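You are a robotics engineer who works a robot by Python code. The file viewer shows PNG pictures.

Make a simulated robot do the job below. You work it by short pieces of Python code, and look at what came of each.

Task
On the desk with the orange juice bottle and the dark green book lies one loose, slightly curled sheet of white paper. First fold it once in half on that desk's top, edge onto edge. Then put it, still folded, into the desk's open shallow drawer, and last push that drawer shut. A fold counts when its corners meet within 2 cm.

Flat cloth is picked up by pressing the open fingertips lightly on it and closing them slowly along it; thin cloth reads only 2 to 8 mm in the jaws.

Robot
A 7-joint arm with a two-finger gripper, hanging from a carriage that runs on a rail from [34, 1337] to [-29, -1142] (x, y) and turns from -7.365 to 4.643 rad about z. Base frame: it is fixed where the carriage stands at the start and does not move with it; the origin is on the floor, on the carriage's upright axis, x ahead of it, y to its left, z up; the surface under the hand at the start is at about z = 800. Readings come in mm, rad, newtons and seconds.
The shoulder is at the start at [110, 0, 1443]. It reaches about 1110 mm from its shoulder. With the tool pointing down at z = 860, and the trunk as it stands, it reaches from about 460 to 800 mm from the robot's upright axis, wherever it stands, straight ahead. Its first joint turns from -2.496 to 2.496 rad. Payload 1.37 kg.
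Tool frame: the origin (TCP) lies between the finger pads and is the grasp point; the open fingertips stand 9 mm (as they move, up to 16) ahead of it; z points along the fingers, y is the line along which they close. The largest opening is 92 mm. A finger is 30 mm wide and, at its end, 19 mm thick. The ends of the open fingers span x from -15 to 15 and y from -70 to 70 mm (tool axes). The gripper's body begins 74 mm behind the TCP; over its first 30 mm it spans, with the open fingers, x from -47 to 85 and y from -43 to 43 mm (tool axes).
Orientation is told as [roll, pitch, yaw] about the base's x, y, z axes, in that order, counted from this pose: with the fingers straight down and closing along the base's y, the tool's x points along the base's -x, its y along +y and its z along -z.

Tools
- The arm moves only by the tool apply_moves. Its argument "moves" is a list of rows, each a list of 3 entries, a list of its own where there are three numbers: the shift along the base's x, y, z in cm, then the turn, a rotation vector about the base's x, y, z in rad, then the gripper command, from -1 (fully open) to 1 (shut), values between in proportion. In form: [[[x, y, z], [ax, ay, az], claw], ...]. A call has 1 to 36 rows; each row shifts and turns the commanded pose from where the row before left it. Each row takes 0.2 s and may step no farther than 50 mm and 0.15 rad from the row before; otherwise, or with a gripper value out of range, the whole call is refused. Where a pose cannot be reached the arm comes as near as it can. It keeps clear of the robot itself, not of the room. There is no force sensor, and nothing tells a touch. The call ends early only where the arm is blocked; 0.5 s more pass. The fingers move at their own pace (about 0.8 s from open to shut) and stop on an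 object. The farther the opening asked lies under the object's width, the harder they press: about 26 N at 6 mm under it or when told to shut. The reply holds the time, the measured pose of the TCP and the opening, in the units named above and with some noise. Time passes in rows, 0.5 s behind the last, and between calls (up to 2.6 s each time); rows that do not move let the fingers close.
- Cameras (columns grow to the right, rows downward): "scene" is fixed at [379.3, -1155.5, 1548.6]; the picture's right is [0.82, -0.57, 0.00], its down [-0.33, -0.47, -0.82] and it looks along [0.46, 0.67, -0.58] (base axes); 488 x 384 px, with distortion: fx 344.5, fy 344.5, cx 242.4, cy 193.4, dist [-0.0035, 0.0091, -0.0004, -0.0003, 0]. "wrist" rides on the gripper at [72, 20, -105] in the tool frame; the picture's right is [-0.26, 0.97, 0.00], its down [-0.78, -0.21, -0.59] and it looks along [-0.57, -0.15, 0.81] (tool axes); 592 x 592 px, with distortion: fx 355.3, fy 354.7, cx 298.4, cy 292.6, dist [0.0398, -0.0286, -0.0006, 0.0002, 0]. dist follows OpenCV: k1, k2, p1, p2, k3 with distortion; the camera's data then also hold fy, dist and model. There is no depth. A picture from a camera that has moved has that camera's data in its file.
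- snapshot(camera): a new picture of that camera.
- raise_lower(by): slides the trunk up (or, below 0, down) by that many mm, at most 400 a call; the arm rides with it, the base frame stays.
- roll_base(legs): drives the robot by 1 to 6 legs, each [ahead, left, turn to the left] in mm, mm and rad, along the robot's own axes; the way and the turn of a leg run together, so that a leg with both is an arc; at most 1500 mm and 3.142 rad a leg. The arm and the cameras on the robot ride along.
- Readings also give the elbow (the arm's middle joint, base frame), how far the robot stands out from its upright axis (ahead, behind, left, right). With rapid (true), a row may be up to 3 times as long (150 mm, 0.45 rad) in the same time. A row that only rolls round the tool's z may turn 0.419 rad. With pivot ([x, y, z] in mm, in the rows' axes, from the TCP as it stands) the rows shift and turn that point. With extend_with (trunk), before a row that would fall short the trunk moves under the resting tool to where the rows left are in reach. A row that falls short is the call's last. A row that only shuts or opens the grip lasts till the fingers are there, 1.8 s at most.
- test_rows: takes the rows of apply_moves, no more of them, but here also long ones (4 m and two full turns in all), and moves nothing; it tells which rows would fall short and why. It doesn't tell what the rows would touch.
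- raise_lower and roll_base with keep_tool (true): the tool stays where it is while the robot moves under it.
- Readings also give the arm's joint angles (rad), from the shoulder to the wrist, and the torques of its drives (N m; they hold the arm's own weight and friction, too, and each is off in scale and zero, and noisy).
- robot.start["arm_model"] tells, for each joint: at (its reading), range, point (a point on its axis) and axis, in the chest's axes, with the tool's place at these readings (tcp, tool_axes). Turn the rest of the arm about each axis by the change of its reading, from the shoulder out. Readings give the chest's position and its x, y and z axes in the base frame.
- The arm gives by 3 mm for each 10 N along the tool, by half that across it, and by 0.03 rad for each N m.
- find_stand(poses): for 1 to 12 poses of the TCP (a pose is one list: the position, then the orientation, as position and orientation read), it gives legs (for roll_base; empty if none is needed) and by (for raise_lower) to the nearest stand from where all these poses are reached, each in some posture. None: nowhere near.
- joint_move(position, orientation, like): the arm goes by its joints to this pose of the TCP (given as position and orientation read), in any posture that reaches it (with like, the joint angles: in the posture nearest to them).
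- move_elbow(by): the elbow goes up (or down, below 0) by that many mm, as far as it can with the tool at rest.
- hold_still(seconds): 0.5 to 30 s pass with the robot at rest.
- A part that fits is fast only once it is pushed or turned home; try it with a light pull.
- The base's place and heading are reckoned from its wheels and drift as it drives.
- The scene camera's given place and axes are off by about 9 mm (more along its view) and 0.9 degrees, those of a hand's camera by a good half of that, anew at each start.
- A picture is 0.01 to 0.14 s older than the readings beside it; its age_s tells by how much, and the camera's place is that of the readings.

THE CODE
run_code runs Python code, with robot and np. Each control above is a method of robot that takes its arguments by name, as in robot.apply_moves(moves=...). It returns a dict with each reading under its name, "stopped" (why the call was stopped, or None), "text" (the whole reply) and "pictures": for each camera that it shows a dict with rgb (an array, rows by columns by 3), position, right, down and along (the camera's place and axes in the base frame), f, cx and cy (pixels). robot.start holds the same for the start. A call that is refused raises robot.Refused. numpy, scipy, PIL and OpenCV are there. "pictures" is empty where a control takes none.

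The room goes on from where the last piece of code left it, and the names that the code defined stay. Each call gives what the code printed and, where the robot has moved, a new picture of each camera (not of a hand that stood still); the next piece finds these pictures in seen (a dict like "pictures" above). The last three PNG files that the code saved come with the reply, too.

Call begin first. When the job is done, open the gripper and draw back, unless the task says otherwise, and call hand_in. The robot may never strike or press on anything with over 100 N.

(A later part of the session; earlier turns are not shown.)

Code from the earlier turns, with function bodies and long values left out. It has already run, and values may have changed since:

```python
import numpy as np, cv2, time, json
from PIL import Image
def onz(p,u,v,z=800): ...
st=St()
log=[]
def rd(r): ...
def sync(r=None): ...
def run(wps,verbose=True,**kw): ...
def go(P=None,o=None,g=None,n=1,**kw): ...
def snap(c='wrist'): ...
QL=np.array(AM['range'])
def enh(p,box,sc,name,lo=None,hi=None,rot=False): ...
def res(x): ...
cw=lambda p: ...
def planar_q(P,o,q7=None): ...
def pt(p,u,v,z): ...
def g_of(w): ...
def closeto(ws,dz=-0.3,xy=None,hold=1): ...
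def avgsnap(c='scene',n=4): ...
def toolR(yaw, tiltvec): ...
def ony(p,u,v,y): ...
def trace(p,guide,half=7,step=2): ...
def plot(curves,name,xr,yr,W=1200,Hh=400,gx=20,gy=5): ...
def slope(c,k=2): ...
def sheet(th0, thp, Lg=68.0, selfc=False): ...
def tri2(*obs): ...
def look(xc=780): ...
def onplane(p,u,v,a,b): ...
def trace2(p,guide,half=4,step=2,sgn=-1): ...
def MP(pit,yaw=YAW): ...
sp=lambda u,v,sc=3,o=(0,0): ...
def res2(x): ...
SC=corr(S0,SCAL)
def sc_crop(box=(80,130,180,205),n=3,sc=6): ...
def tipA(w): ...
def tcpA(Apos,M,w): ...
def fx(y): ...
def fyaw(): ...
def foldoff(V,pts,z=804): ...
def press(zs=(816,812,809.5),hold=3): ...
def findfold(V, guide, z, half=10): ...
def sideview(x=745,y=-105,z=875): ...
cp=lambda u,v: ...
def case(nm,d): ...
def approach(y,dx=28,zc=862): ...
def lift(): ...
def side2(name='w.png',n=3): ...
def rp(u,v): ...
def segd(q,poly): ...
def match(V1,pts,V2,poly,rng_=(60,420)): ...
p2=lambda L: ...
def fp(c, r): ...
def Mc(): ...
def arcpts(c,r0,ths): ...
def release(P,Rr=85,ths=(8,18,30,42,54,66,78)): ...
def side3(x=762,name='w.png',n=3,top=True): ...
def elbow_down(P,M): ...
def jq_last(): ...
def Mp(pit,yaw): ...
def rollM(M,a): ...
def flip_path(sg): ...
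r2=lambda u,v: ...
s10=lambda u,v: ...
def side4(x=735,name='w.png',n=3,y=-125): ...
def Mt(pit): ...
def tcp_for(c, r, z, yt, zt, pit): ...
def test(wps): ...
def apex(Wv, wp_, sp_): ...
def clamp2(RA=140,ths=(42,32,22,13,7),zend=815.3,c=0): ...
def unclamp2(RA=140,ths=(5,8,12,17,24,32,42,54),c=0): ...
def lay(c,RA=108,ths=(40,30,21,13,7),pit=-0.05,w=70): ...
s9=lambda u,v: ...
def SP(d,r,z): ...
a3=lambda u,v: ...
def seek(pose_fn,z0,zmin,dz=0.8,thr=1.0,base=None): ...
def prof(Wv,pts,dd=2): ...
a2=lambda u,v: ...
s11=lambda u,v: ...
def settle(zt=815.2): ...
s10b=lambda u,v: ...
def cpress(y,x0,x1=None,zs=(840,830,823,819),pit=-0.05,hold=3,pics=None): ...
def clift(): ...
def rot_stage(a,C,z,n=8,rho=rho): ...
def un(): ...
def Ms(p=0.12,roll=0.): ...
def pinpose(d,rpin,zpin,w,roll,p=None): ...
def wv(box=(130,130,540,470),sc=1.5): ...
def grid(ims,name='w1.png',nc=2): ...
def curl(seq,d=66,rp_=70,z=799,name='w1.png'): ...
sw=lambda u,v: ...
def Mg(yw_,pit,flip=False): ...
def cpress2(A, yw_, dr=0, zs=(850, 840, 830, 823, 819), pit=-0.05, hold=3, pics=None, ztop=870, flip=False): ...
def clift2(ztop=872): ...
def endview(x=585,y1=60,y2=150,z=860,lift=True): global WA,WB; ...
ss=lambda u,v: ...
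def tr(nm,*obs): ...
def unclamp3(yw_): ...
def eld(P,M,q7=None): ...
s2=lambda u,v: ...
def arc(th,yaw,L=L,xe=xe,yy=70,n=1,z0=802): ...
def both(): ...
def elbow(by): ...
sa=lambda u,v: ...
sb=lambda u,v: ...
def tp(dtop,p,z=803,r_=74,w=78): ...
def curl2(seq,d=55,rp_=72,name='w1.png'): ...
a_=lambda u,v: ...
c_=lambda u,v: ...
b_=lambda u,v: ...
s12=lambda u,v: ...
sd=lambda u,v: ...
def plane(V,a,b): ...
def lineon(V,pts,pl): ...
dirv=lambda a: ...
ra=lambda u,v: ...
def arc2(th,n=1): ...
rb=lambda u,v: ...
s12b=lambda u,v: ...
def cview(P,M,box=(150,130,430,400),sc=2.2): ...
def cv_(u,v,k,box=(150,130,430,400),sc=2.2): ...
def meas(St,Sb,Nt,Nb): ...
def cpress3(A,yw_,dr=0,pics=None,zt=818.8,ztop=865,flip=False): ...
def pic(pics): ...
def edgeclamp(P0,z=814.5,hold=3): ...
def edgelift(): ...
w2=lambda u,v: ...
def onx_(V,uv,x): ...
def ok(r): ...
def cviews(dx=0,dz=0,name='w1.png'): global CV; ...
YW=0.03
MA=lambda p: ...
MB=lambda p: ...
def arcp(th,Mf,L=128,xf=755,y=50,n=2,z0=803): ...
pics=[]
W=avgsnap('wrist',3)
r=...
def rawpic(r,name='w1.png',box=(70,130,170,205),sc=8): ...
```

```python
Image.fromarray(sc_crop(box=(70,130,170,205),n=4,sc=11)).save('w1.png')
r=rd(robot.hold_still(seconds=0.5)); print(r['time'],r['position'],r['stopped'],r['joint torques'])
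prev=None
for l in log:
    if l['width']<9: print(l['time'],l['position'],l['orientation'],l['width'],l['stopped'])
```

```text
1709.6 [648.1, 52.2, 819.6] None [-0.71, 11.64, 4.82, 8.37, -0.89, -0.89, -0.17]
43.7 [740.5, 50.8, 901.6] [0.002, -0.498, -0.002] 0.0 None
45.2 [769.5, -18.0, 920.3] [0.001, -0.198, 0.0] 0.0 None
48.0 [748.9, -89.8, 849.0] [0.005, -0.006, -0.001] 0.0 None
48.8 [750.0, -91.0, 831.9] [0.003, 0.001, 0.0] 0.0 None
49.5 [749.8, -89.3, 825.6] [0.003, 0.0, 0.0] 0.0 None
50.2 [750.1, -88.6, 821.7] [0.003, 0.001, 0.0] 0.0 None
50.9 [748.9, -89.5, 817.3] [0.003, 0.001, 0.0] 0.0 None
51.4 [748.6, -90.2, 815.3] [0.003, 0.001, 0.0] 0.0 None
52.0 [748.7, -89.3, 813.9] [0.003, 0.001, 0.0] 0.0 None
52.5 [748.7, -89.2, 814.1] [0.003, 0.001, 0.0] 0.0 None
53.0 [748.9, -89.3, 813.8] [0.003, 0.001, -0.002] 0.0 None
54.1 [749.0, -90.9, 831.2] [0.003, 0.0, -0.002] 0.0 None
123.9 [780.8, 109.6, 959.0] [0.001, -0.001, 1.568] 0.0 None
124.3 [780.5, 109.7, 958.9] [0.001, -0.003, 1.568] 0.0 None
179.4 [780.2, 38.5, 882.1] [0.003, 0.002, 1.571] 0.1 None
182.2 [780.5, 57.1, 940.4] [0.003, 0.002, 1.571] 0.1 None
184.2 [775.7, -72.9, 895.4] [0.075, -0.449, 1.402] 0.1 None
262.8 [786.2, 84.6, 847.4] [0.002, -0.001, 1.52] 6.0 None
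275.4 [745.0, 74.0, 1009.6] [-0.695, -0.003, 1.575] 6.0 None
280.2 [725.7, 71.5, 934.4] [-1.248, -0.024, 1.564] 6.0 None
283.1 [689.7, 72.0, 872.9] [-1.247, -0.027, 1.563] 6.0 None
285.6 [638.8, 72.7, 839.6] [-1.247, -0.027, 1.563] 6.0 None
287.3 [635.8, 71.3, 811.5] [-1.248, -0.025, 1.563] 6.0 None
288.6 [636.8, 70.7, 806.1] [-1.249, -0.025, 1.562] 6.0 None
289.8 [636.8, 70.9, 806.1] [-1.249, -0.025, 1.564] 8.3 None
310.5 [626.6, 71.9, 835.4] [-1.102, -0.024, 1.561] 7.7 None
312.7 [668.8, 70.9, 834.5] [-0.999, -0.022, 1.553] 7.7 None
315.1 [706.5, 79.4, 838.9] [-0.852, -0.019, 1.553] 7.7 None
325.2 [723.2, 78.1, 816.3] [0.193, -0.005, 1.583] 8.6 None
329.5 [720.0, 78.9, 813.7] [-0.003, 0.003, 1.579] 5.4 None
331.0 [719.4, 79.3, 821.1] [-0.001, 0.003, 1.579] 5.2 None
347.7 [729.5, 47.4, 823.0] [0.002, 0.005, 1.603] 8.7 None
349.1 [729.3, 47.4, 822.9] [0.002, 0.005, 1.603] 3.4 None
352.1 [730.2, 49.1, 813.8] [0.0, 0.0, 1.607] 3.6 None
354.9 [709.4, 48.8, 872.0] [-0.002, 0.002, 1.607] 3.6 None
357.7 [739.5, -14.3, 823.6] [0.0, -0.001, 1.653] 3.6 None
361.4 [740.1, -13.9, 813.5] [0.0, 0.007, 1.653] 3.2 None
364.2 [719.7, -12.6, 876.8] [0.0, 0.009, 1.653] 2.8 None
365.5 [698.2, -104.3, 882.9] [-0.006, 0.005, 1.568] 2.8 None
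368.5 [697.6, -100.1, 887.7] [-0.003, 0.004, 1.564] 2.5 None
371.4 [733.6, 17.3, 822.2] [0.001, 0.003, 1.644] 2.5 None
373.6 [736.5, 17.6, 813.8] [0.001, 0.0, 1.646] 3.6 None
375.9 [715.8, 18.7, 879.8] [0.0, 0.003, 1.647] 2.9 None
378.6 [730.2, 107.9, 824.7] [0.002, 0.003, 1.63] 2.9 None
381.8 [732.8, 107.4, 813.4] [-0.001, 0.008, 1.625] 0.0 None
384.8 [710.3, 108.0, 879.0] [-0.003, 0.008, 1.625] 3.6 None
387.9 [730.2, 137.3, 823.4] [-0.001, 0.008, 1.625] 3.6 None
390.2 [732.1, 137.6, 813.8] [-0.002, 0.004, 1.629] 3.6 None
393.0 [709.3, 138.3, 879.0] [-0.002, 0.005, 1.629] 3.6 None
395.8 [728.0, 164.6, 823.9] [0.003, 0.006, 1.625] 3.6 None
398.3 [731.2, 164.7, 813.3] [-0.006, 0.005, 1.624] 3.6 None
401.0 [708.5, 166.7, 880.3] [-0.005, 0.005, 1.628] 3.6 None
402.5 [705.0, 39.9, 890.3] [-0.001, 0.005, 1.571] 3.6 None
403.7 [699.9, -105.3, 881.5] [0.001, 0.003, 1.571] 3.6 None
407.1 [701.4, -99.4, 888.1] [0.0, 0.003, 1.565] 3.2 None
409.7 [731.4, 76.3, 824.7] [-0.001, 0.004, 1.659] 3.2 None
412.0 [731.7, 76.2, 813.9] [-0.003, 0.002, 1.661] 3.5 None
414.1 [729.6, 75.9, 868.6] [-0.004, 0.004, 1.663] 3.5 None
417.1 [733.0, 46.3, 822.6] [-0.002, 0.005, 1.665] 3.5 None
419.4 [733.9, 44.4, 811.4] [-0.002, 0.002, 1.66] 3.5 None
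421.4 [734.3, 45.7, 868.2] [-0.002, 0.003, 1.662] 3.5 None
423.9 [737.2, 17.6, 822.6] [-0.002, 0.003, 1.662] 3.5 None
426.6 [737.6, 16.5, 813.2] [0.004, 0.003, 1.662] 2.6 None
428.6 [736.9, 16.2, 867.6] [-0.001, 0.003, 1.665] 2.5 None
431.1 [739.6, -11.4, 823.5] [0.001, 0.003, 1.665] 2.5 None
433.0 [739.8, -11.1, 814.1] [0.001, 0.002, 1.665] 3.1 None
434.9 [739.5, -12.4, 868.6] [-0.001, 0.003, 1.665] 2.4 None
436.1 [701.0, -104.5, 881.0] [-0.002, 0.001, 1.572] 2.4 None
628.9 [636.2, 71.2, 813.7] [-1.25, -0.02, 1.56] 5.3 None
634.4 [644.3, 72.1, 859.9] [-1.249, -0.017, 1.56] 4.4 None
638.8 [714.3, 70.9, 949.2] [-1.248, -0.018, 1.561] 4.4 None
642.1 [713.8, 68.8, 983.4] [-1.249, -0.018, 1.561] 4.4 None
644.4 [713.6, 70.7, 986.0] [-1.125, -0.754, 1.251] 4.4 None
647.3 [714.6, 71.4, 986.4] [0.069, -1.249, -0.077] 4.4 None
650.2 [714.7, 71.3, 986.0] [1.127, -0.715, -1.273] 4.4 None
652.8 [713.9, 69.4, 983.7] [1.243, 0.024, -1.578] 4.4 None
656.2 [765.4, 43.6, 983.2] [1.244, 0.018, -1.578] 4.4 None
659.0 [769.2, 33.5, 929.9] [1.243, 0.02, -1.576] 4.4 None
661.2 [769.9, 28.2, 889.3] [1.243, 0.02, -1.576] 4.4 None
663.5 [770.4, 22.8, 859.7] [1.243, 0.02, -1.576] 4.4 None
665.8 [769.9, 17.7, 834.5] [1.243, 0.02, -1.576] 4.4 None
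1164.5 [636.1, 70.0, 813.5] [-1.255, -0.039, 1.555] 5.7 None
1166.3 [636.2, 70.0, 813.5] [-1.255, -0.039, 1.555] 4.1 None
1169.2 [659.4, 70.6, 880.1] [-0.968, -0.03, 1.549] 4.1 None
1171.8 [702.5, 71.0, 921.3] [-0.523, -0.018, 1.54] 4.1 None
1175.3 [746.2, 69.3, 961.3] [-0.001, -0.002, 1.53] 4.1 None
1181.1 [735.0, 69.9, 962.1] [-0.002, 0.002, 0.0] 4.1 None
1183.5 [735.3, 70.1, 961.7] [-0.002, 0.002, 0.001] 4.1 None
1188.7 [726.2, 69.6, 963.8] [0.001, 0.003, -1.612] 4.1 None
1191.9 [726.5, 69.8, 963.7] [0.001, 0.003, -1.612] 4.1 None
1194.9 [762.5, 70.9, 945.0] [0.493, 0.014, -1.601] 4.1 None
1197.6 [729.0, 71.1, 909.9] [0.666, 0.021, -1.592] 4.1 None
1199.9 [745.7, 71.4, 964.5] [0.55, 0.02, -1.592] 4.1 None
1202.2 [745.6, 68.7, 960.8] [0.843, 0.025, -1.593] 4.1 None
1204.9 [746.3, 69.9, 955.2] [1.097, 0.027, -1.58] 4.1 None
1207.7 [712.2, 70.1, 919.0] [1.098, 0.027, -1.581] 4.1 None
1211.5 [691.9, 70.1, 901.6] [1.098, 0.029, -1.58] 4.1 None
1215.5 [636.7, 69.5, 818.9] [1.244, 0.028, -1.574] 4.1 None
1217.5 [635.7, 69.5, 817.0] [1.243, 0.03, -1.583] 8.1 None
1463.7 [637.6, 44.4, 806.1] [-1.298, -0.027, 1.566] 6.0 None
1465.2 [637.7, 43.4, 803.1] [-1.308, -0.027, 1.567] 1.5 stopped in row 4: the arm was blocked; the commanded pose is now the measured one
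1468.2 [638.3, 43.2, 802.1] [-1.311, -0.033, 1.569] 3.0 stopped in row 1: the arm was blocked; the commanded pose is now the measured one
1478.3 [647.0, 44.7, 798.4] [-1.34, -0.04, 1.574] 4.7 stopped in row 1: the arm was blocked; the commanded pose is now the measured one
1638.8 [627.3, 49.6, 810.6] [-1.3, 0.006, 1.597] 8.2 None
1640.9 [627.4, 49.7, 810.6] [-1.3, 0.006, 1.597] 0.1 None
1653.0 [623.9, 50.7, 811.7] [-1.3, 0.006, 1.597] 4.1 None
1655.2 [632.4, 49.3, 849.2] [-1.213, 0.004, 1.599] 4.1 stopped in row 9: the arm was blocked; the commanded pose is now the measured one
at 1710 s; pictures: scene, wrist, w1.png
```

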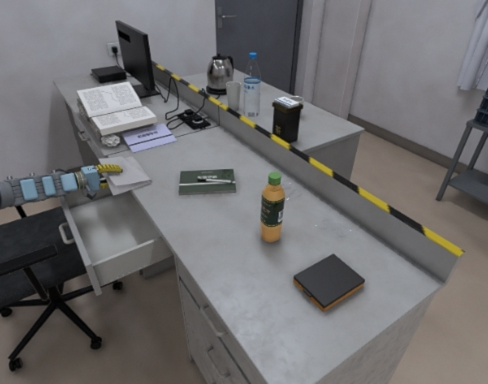

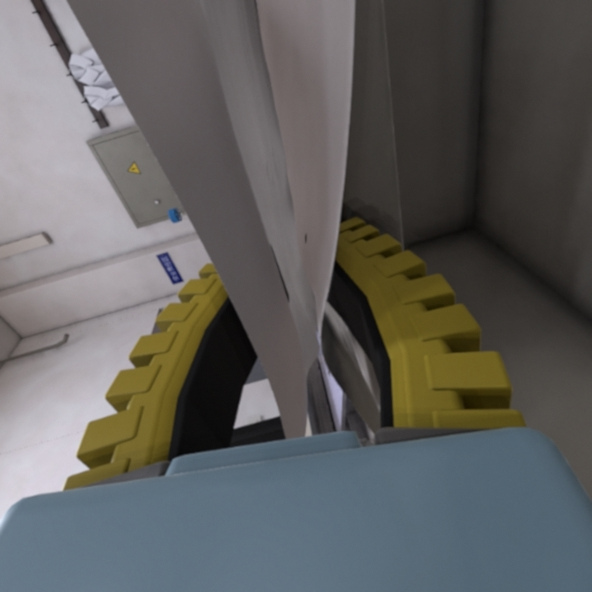

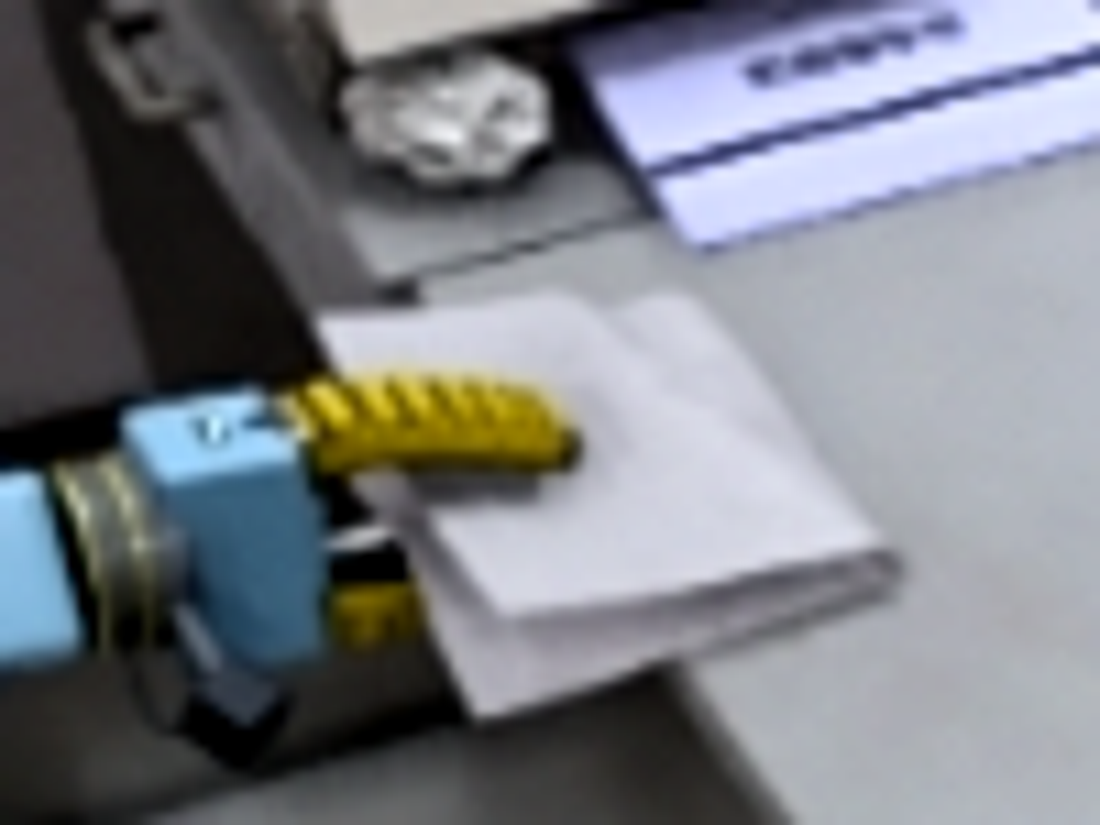

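```python
S_=snap('scene'); print(type(SC), list(SC.keys()) if isinstance(SC,dict) else '')
s11_=lambda u,v:sp(u,v,11,(70,130))
for nm,uv,z in [('As',(500,615),835),('Bs',(478,715),805),('fS',(900,565),812),('fN',(690,295),818),('An',(318,315),840)]:
    print(nm,onz(SC,*s11_(*uv),z).round(0))
print(log[-1]['joint angles'],QL.round(2).tolist())
```

```text
<class 'dict'> ['position', 'right', 'down', 'along', 'f', 'cx', 'cy', 'fy', 'dist', 'model', 'age_s', 'rgb']
As [603. -53. 835.]
Bs [587. -59. 805.]
fS [734. -64. 812.]
fN [740. 148. 818.]
An [611. 170. 840.]
[-0.546, -0.045, 0.147, 0.33, -1.681, -0.171, 0.538] [[-2.46, 2.46], [-0.42, 0.65], [-0.63, 0.63], [-0.3, 0.65], [-2.86, 2.86], [-0.68, 0.68], [-3.0, 3.0]]
at 1710 s; pictures: none, as the robot has not moved
```

```python
r=run([([648,52,826],MA(-1.38),None,3)]); assert ok(r)
r=run([(None,None,g_of(9),2),(None,None,None,1)]); assert ok(r)
r=run([(None,None,g_of(5),2),(None,None,None,2)]); assert ok(r)
pics=[]; pic(pics); grid(pics,'w1.png',1)
```

```text
t 1710.8 pos [647.5, 53.9, 826.1] ori [-1.382, 0.002, 1.596] w 14.9 stop None
  q [-0.394, -0.047, 0.106, 0.358, -1.573, -0.113, 0.297] tau [0.14, 11.56, 3.47, 7.75, -0.57, -0.66, -0.19] elbow [194.0, -21.2, 934.2] trunk [-348.0, 233.0]
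t 1711.6 pos [648.5, 52.2, 826.3] ori [-1.382, 0.002, 1.596] w 9.9 stop None
  q [-0.396, -0.047, 0.108, 0.358, -1.574, -0.115, 0.302] tau [-1.21, 12.08, 3.2, 9.43, -0.7, -0.5, -0.18] elbow [194.8, -25.7, 935.6] trunk [-348.0, 233.0]
t 1713.4 pos [647.0, 51.5, 826.2] ori [-1.382, 0.002, 1.598] w 6.1 stop None
  q [-0.393, -0.047, 0.106, 0.36, -1.571, -0.113, 0.295] tau [-0.39, 11.21, 2.97, 9.0, -0.72, -0.58, -0.11] elbow [191.2, -23.9, 933.3] trunk [-348.0, 233.0]
at 1714 s; pictures: scene, wrist, w1.png
```

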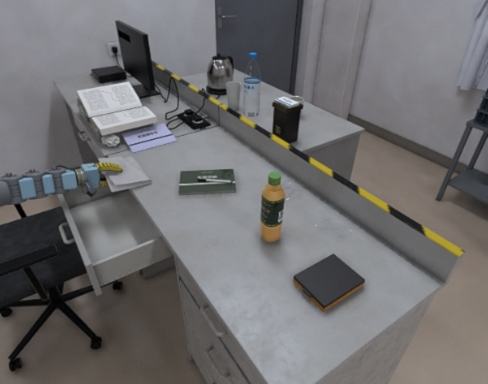

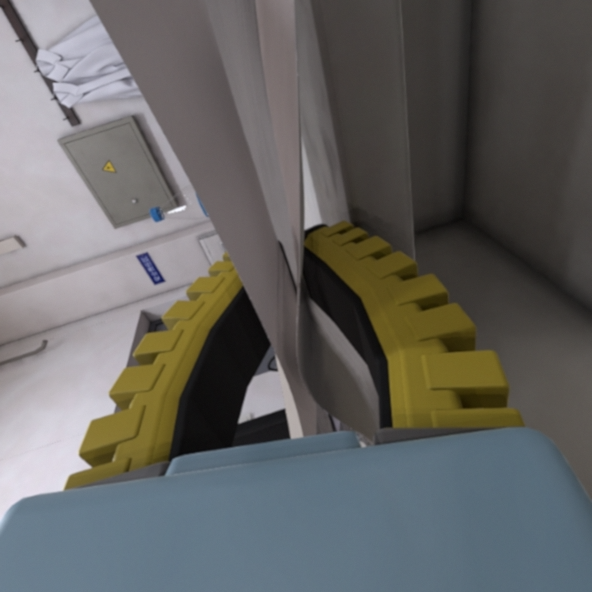

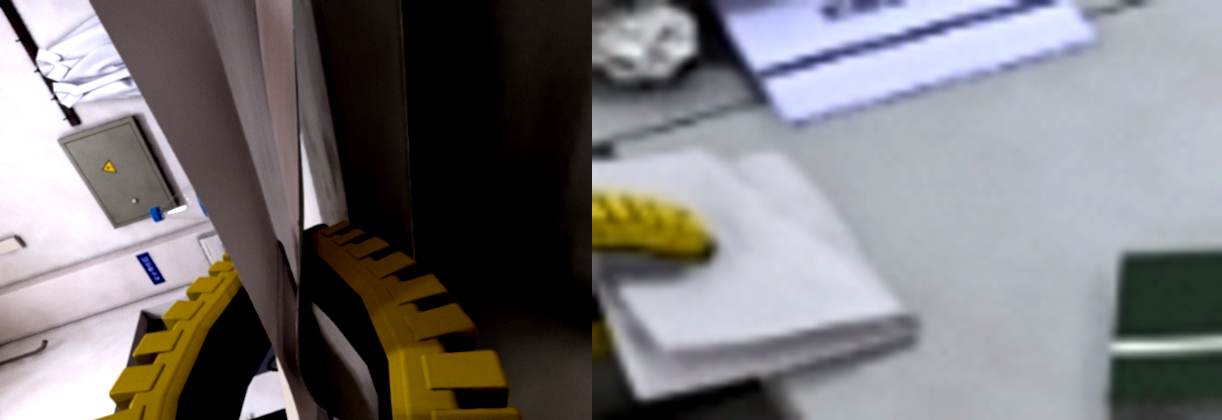

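```python
r=run([(None,None,g_of(4),1),(None,None,None,5)]); assert ok(r)
pics=[]; pic(pics)
r=run([([660,52,860],MA(-1.25),None,6),([680,52,890],MA(-1.0),None,6)]); assert ok(r)
pic(pics); grid(pics,'w1.png',1)
```

```text
t 1715.5 pos [646.9, 51.5, 826.1] ori [-1.382, 0.002, 1.598] w 4.9 stop None
  q [-0.394, -0.047, 0.106, 0.36, -1.571, -0.113, 0.295] tau [-0.4, 11.9, 2.34, 8.7, -0.69, -0.45, -0.16] elbow [191.2, -23.9, 933.3] trunk [-348.0, 233.0]
t 1718.3 pos [679.6, 51.4, 888.6] ori [-1.003, -0.001, 1.6] w 4.9 stop None
  q [-0.527, -0.049, 0.457, 0.468, 0.115, -0.307, -0.572] tau [-0.61, 12.32, 7.21, 5.36, -1.16, 0.95, -0.19] elbow [289.0, -96.8, 1034.0] trunk [-348.0, 233.0]
at 1719 s; pictures: scene, wrist, w1.png
```

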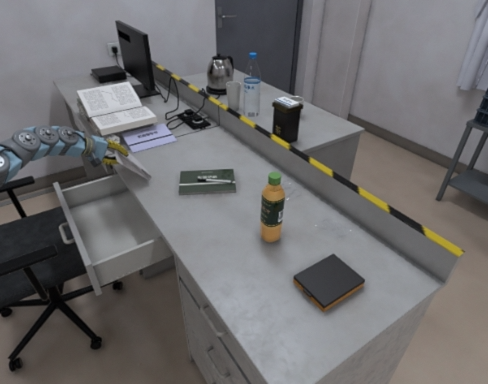

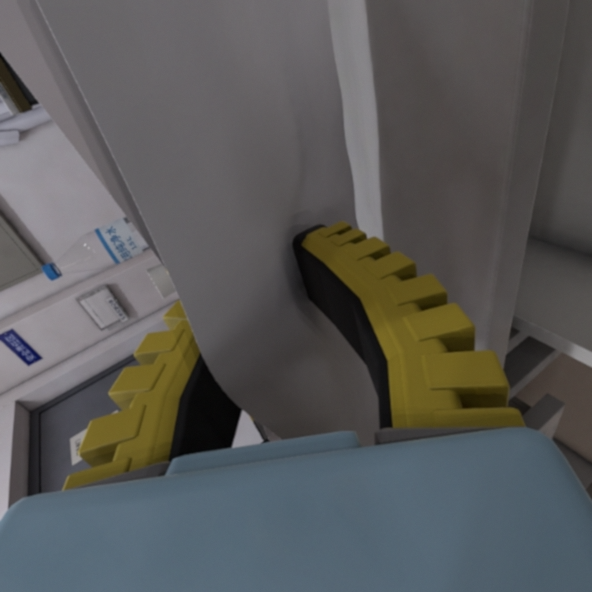

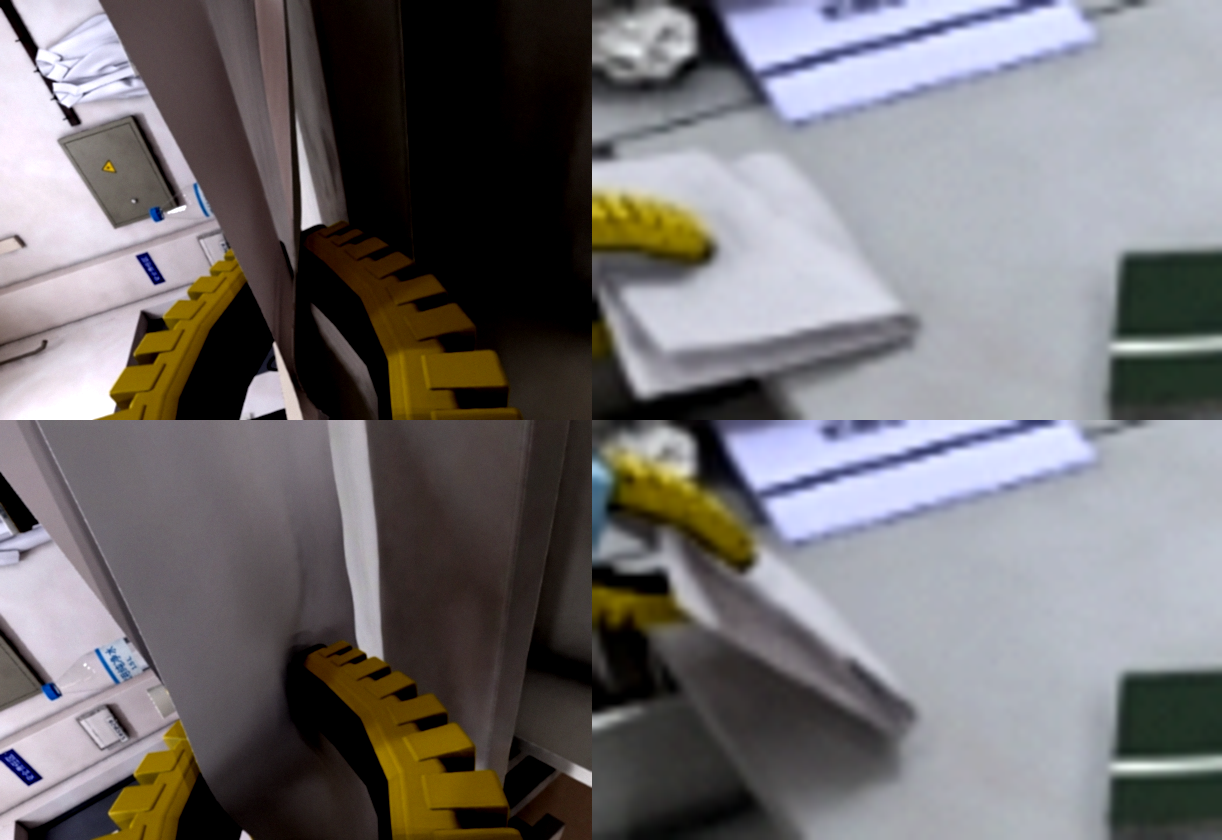

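```python
pics=[]
r=run([([705,52,908],MA(-0.5),None,8),([725,52,920],MA(0),None,8)]); assert ok(r)
pic(pics)
r=run([(None,Mg(YW+np.pi/2,0,False),None,18)]); assert ok(r)
pic(pics); grid(pics,'w1.png',1)
```

```text
t 1722.5 pos [723.9, 52.7, 920.0] ori [0.002, 0.001, 1.604] w 4.9 stop None
  q [-0.661, 0.267, 0.445, 0.229, 0.602, -0.625, -1.463] tau [0.52, 20.79, 9.7, 4.06, -0.13, 0.53, -0.08] elbow [497.1, 20.4, 1170.0] trunk [-348.0, 233.0]
t 1727.3 pos [724.8, 52.8, 919.7] ori [-0.003, 0.007, 0.029] w 4.9 stop None
  q [-0.988, 0.421, 0.578, -0.005, 0.281, -0.478, -0.22] tau [-0.81, 18.34, 4.79, 7.86, -0.13, 0.08, -0.12] elbow [515.2, 94.1, 1252.9] trunk [-348.0, 233.0]
at 1727 s; pictures: scene, wrist, w1.png
```

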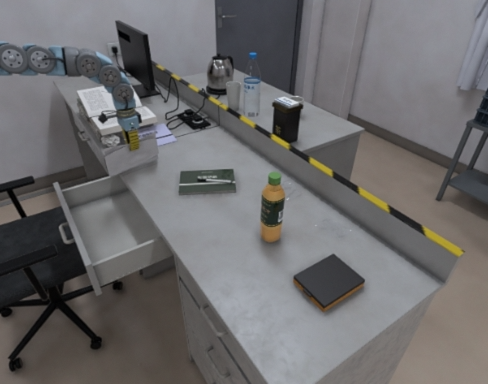

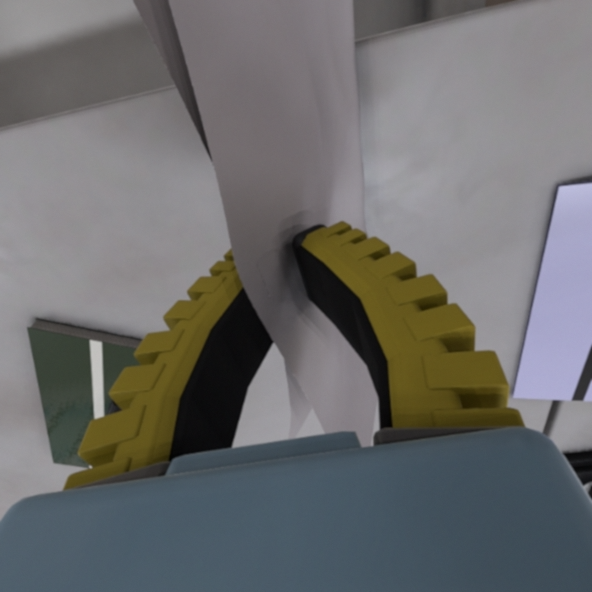

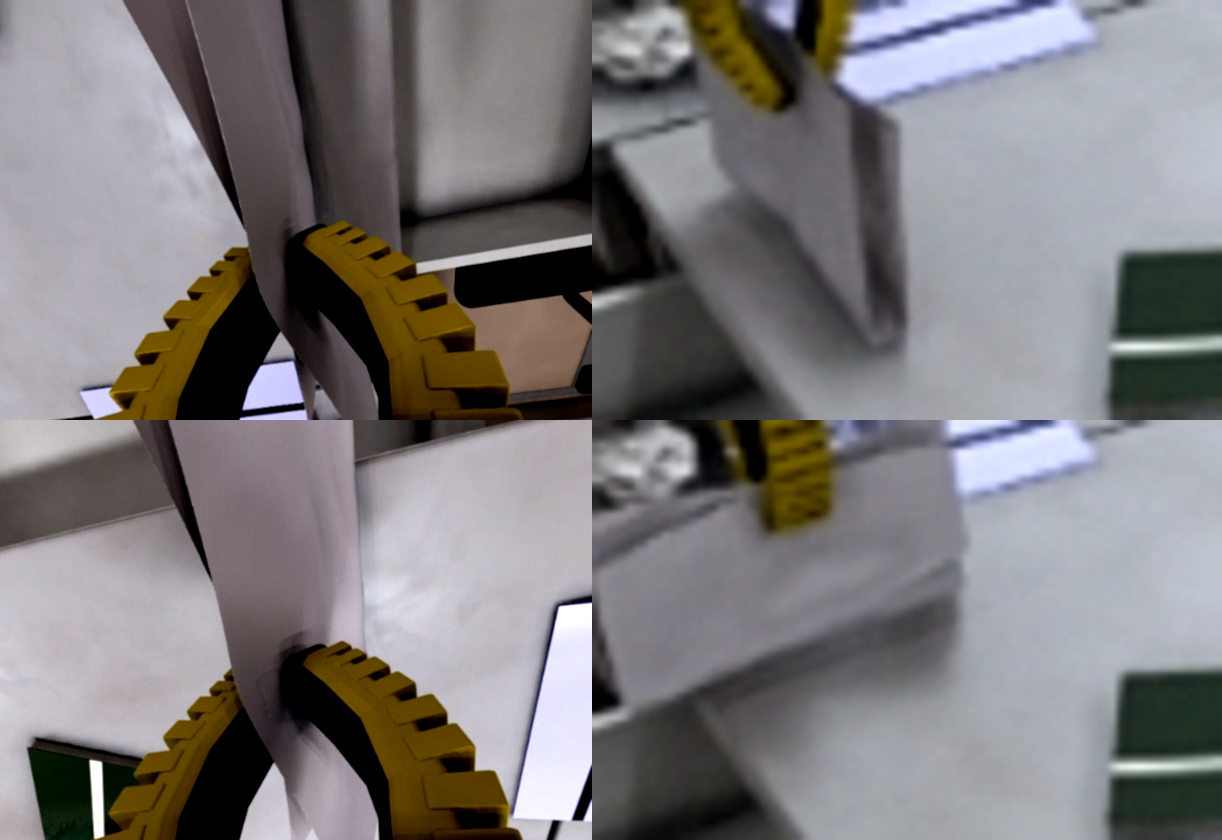

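```python
r=elbow(-70)
print(test([([715,52,928],MB(0),None,1),([715,52,925],MB(-0.5),None,1),([690,52,895],MB(-1.0),None,1),([665,52,860],MB(-1.25),None,1),([645,52,826],MB(-1.35),None,1)]))
```

```text
t 1729.2 pos [724.2, 53.3, 920.5] ori [-0.003, 0.004, 0.027] w 4.9 stop None
  q [-0.799, 0.281, 0.51, 0.176, 0.621, -0.599, 0.045] tau [0.16, 20.35, 10.46, 6.15, -0.03, -0.04, -0.18] elbow [501.4, 35.5, 1186.4] trunk [-348.0, 233.0]
every row is in reach
True
at 1729 s; pictures: scene, wrist
```

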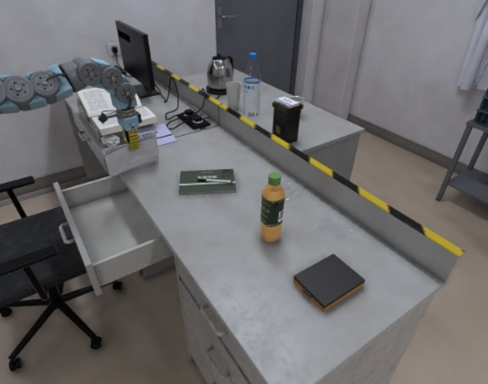

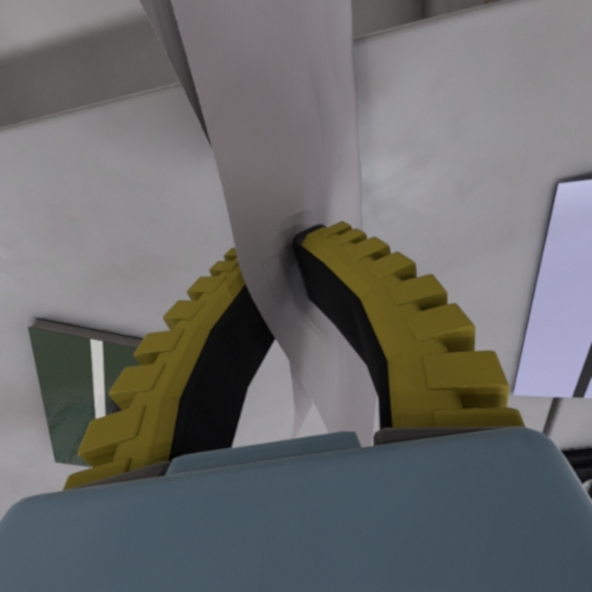

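```python
pics=[]
YW=0.0
r=run([([715,55,928],MB(0),None,18)]); assert ok(r)
r=run([([742,55,918],MB(-0.7),None,10)]); assert ok(r)
if r['elbow'][2]>1100: elbow(-60)
pic(pics)
r=run([([742,55,890],None,None,5),([730,55,878],MB(-0.75),None,4),([718,55,862],MB(-0.8),None,4)]); assert ok(r)
pic(pics); grid(pics,'w1.png',1)
```

```text
t 1733.3 pos [714.3, 54.4, 927.4] ori [0.002, 0.005, -1.573] w 4.9 stop None
  q [-0.843, 0.255, 0.56, 0.197, 0.745, -0.613, 1.698] tau [-0.62, 19.55, 11.27, 5.12, -0.01, -0.02, -0.15] elbow [491.3, 24.6, 1184.4] trunk [-348.0, 233.0]
t 1736.0 pos [741.0, 56.8, 918.3] ori [0.7, 0.003, -1.568] w 4.9 stop None
  q [-0.583, 0.063, 0.541, 0.412, 0.675, -0.412, 2.244] tau [0.63, 18.36, 10.03, 3.93, -0.65, 0.86, -0.26] elbow [386.9, -70.0, 1098.0] trunk [-348.0, 233.0]
t 1739.3 pos [717.8, 55.9, 861.7] ori [0.8, 0.003, -1.566] w 4.9 stop None
  q [-0.611, 0.014, 0.463, 0.403, 0.403, -0.339, 2.349] tau [0.56, 14.11, 9.18, 4.87, -0.9, 0.77, -0.18] elbow [346.7, -68.9, 1048.5] trunk [-347.0, 234.0]
at 1739 s; pictures: scene, wrist, w1.png
```

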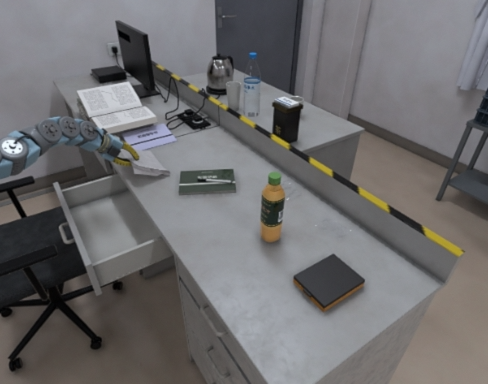

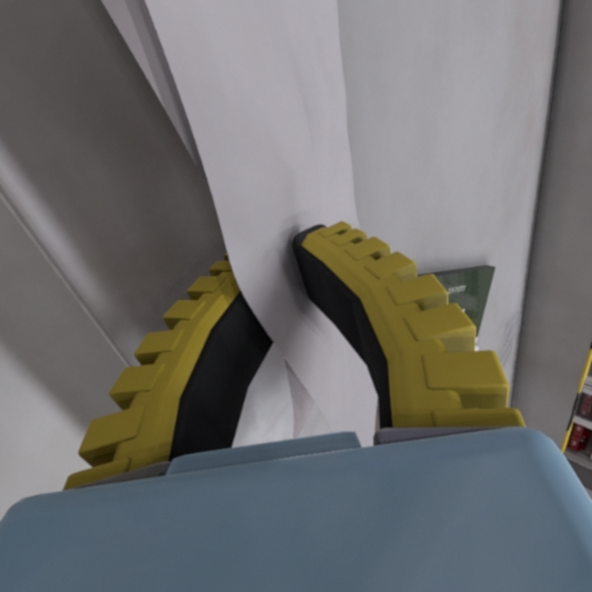

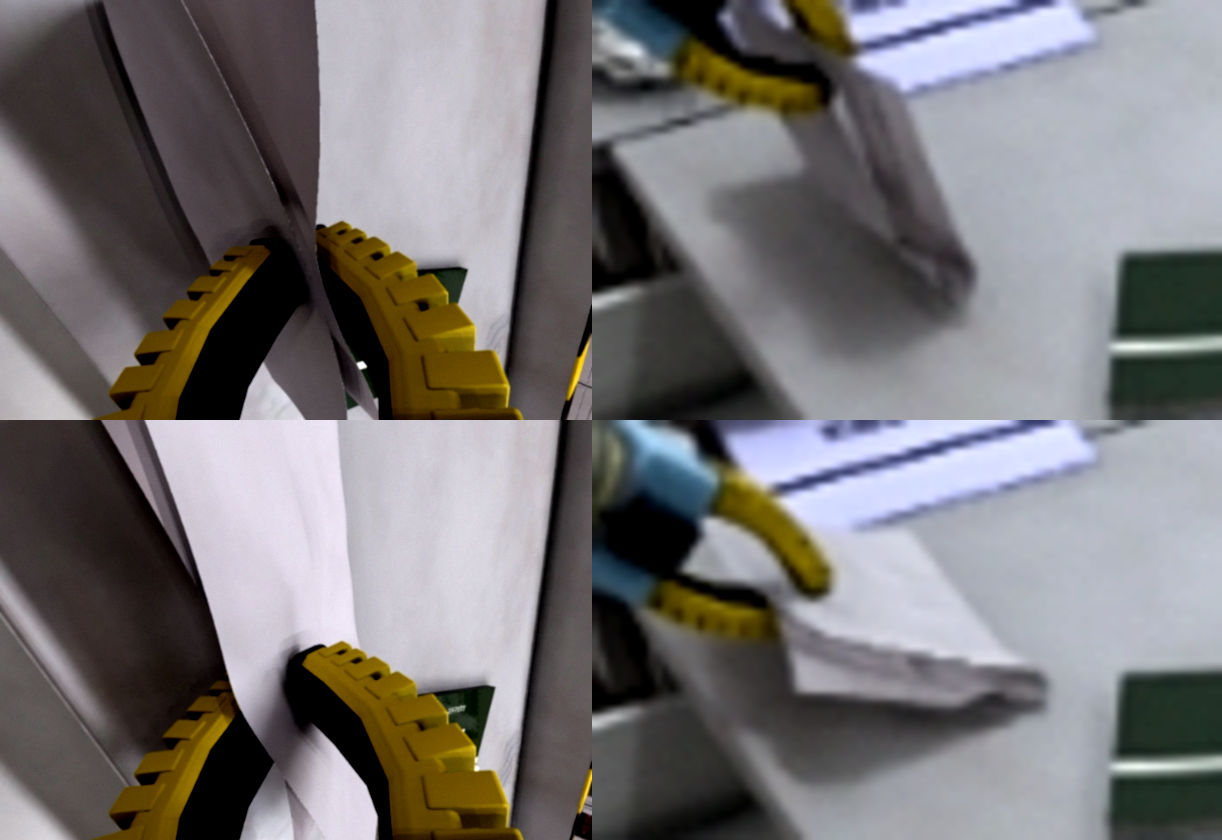

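```python
pics=[]
r=run([(None,None,g_of(20),3),(None,None,g_of(56),5),(None,None,None,2)]); assert ok(r)
pic(pics)
r=run([([690,55,858],MB(-0.7),None,6)]); assert ok(r)
pic(pics)
r=run([([660,55,852],MB(-0.7),None,6)]); assert ok(r)
pic(pics); grid(pics,'w1.png',1)
```

```text
t 1741.8 pos [717.7, 56.0, 861.5] ori [0.8, 0.003, -1.564] w 56.9 stop None
  q [-0.611, 0.014, 0.463, 0.403, 0.401, -0.339, 2.349] tau [-0.06, 15.8, 9.56, 5.69, -0.87, 0.84, -0.21] elbow [346.7, -68.9, 1048.5] trunk [-347.0, 234.0]
t 1743.6 pos [688.7, 55.6, 856.7] ori [0.702, 0.007, -1.569] w 56.9 stop None
  q [-0.546, 0.01, 0.461, 0.433, 0.482, -0.386, 2.316] tau [0.85, 15.79, 9.16, 4.92, -0.86, 0.91, -0.27] elbow [337.1, -75.8, 1051.9] trunk [-347.0, 234.0]
t 1745.5 pos [659.3, 56.3, 851.1] ori [0.702, 0.007, -1.569] w 56.9 stop None
  q [-0.517, -0.017, 0.469, 0.464, 0.457, -0.393, 2.389] tau [0.68, 15.48, 7.56, 3.18, -0.98, 0.74, -0.12] elbow [315.8, -86.7, 1049.3] trunk [-347.0, 234.0]
at 1745 s; pictures: scene, wrist, w1.png
```

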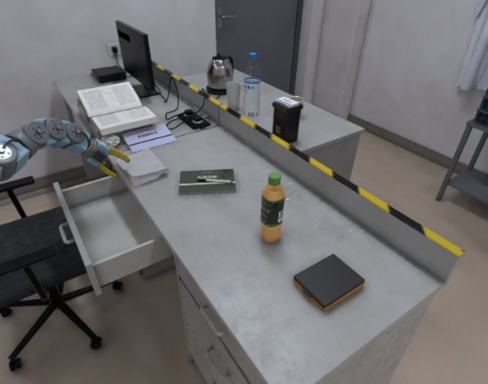

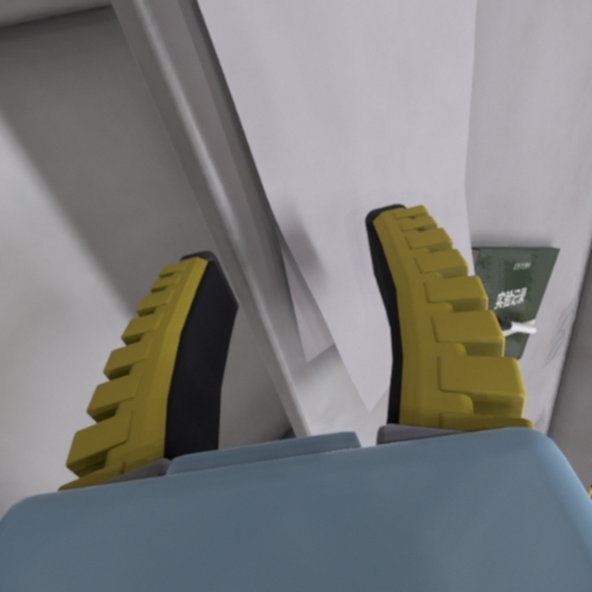

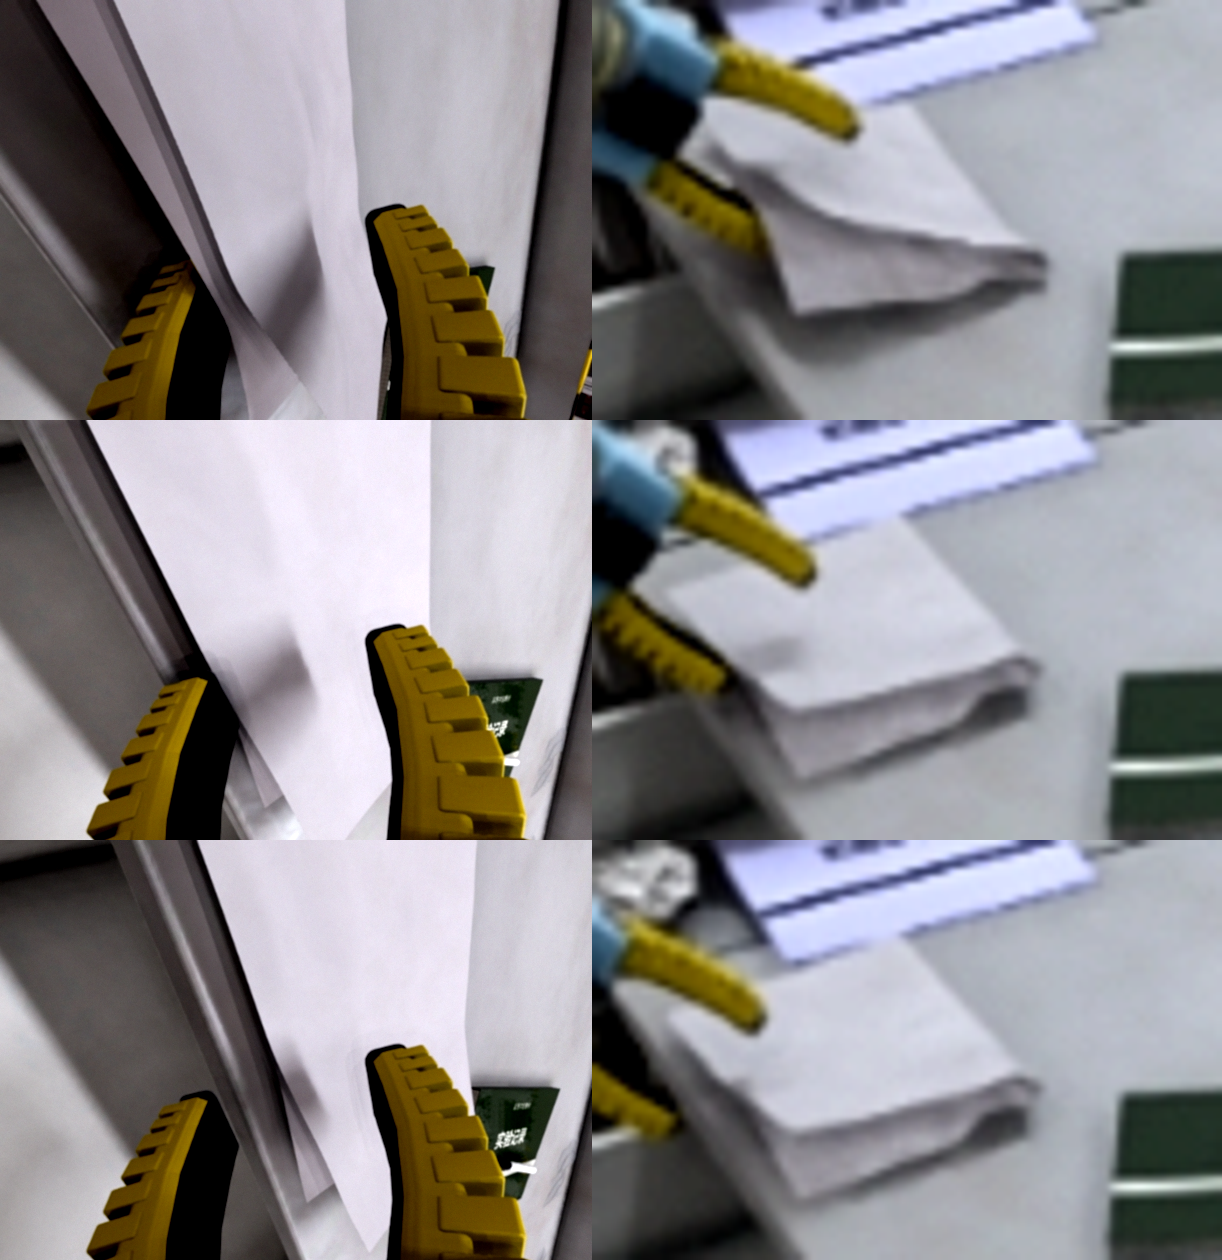

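```python
r=run([([625,55,865],None,None,4),([610,55,930],MB(-0.55),-1,6)]); assert ok(r)
r=go([605,30,925],Mp(-0.5,0),n=14); assert ok(r)
cviews(-10,0)
go([580,50,850],Mp(-0.75,0.0),n=8)
WA=cw(avgsnap('wrist',3)); enh(WA,(60,120,540,440),2.6,'w2.png',60,185,rot=True)
```

```text
t 1748.0 pos [608.9, 55.0, 930.8] ori [0.551, 0.002, -1.566] w 91.9 stop None
  q [-0.211, 0.017, 0.471, 0.583, 0.709, -0.55, 2.339] tau [-0.7, 15.32, 2.43, 4.51, -0.92, 0.61, -0.1] elbow [318.6, -103.1, 1091.9] trunk [-347.0, 234.0]
t 1751.3 pos [602.6, 30.0, 922.4] ori [0.002, -0.496, 0.0] w 91.9 stop None
  q [-0.175, 0.023, 0.534, 0.574, 0.859, -0.534, 0.773] tau [-0.82, 15.83, 2.69, 2.71, -0.93, 0.58, -0.17] elbow [319.5, -123.8, 1110.1] trunk [-347.0, 234.0]
t 1760.3 pos [578.1, 50.7, 848.9] ori [0.0, -0.747, 0.003] w 91.9 stop None
  q [-0.354, -0.086, 0.401, 0.55, 0.246, -0.414, 0.84] tau [0.0, 10.68, 2.95, 5.07, -0.92, 0.68, -0.25] elbow [233.5, -98.7, 1024.6] trunk [-347.0, 234.0]
at 1760 s; pictures: scene, wrist, w1.png, w2.png
```

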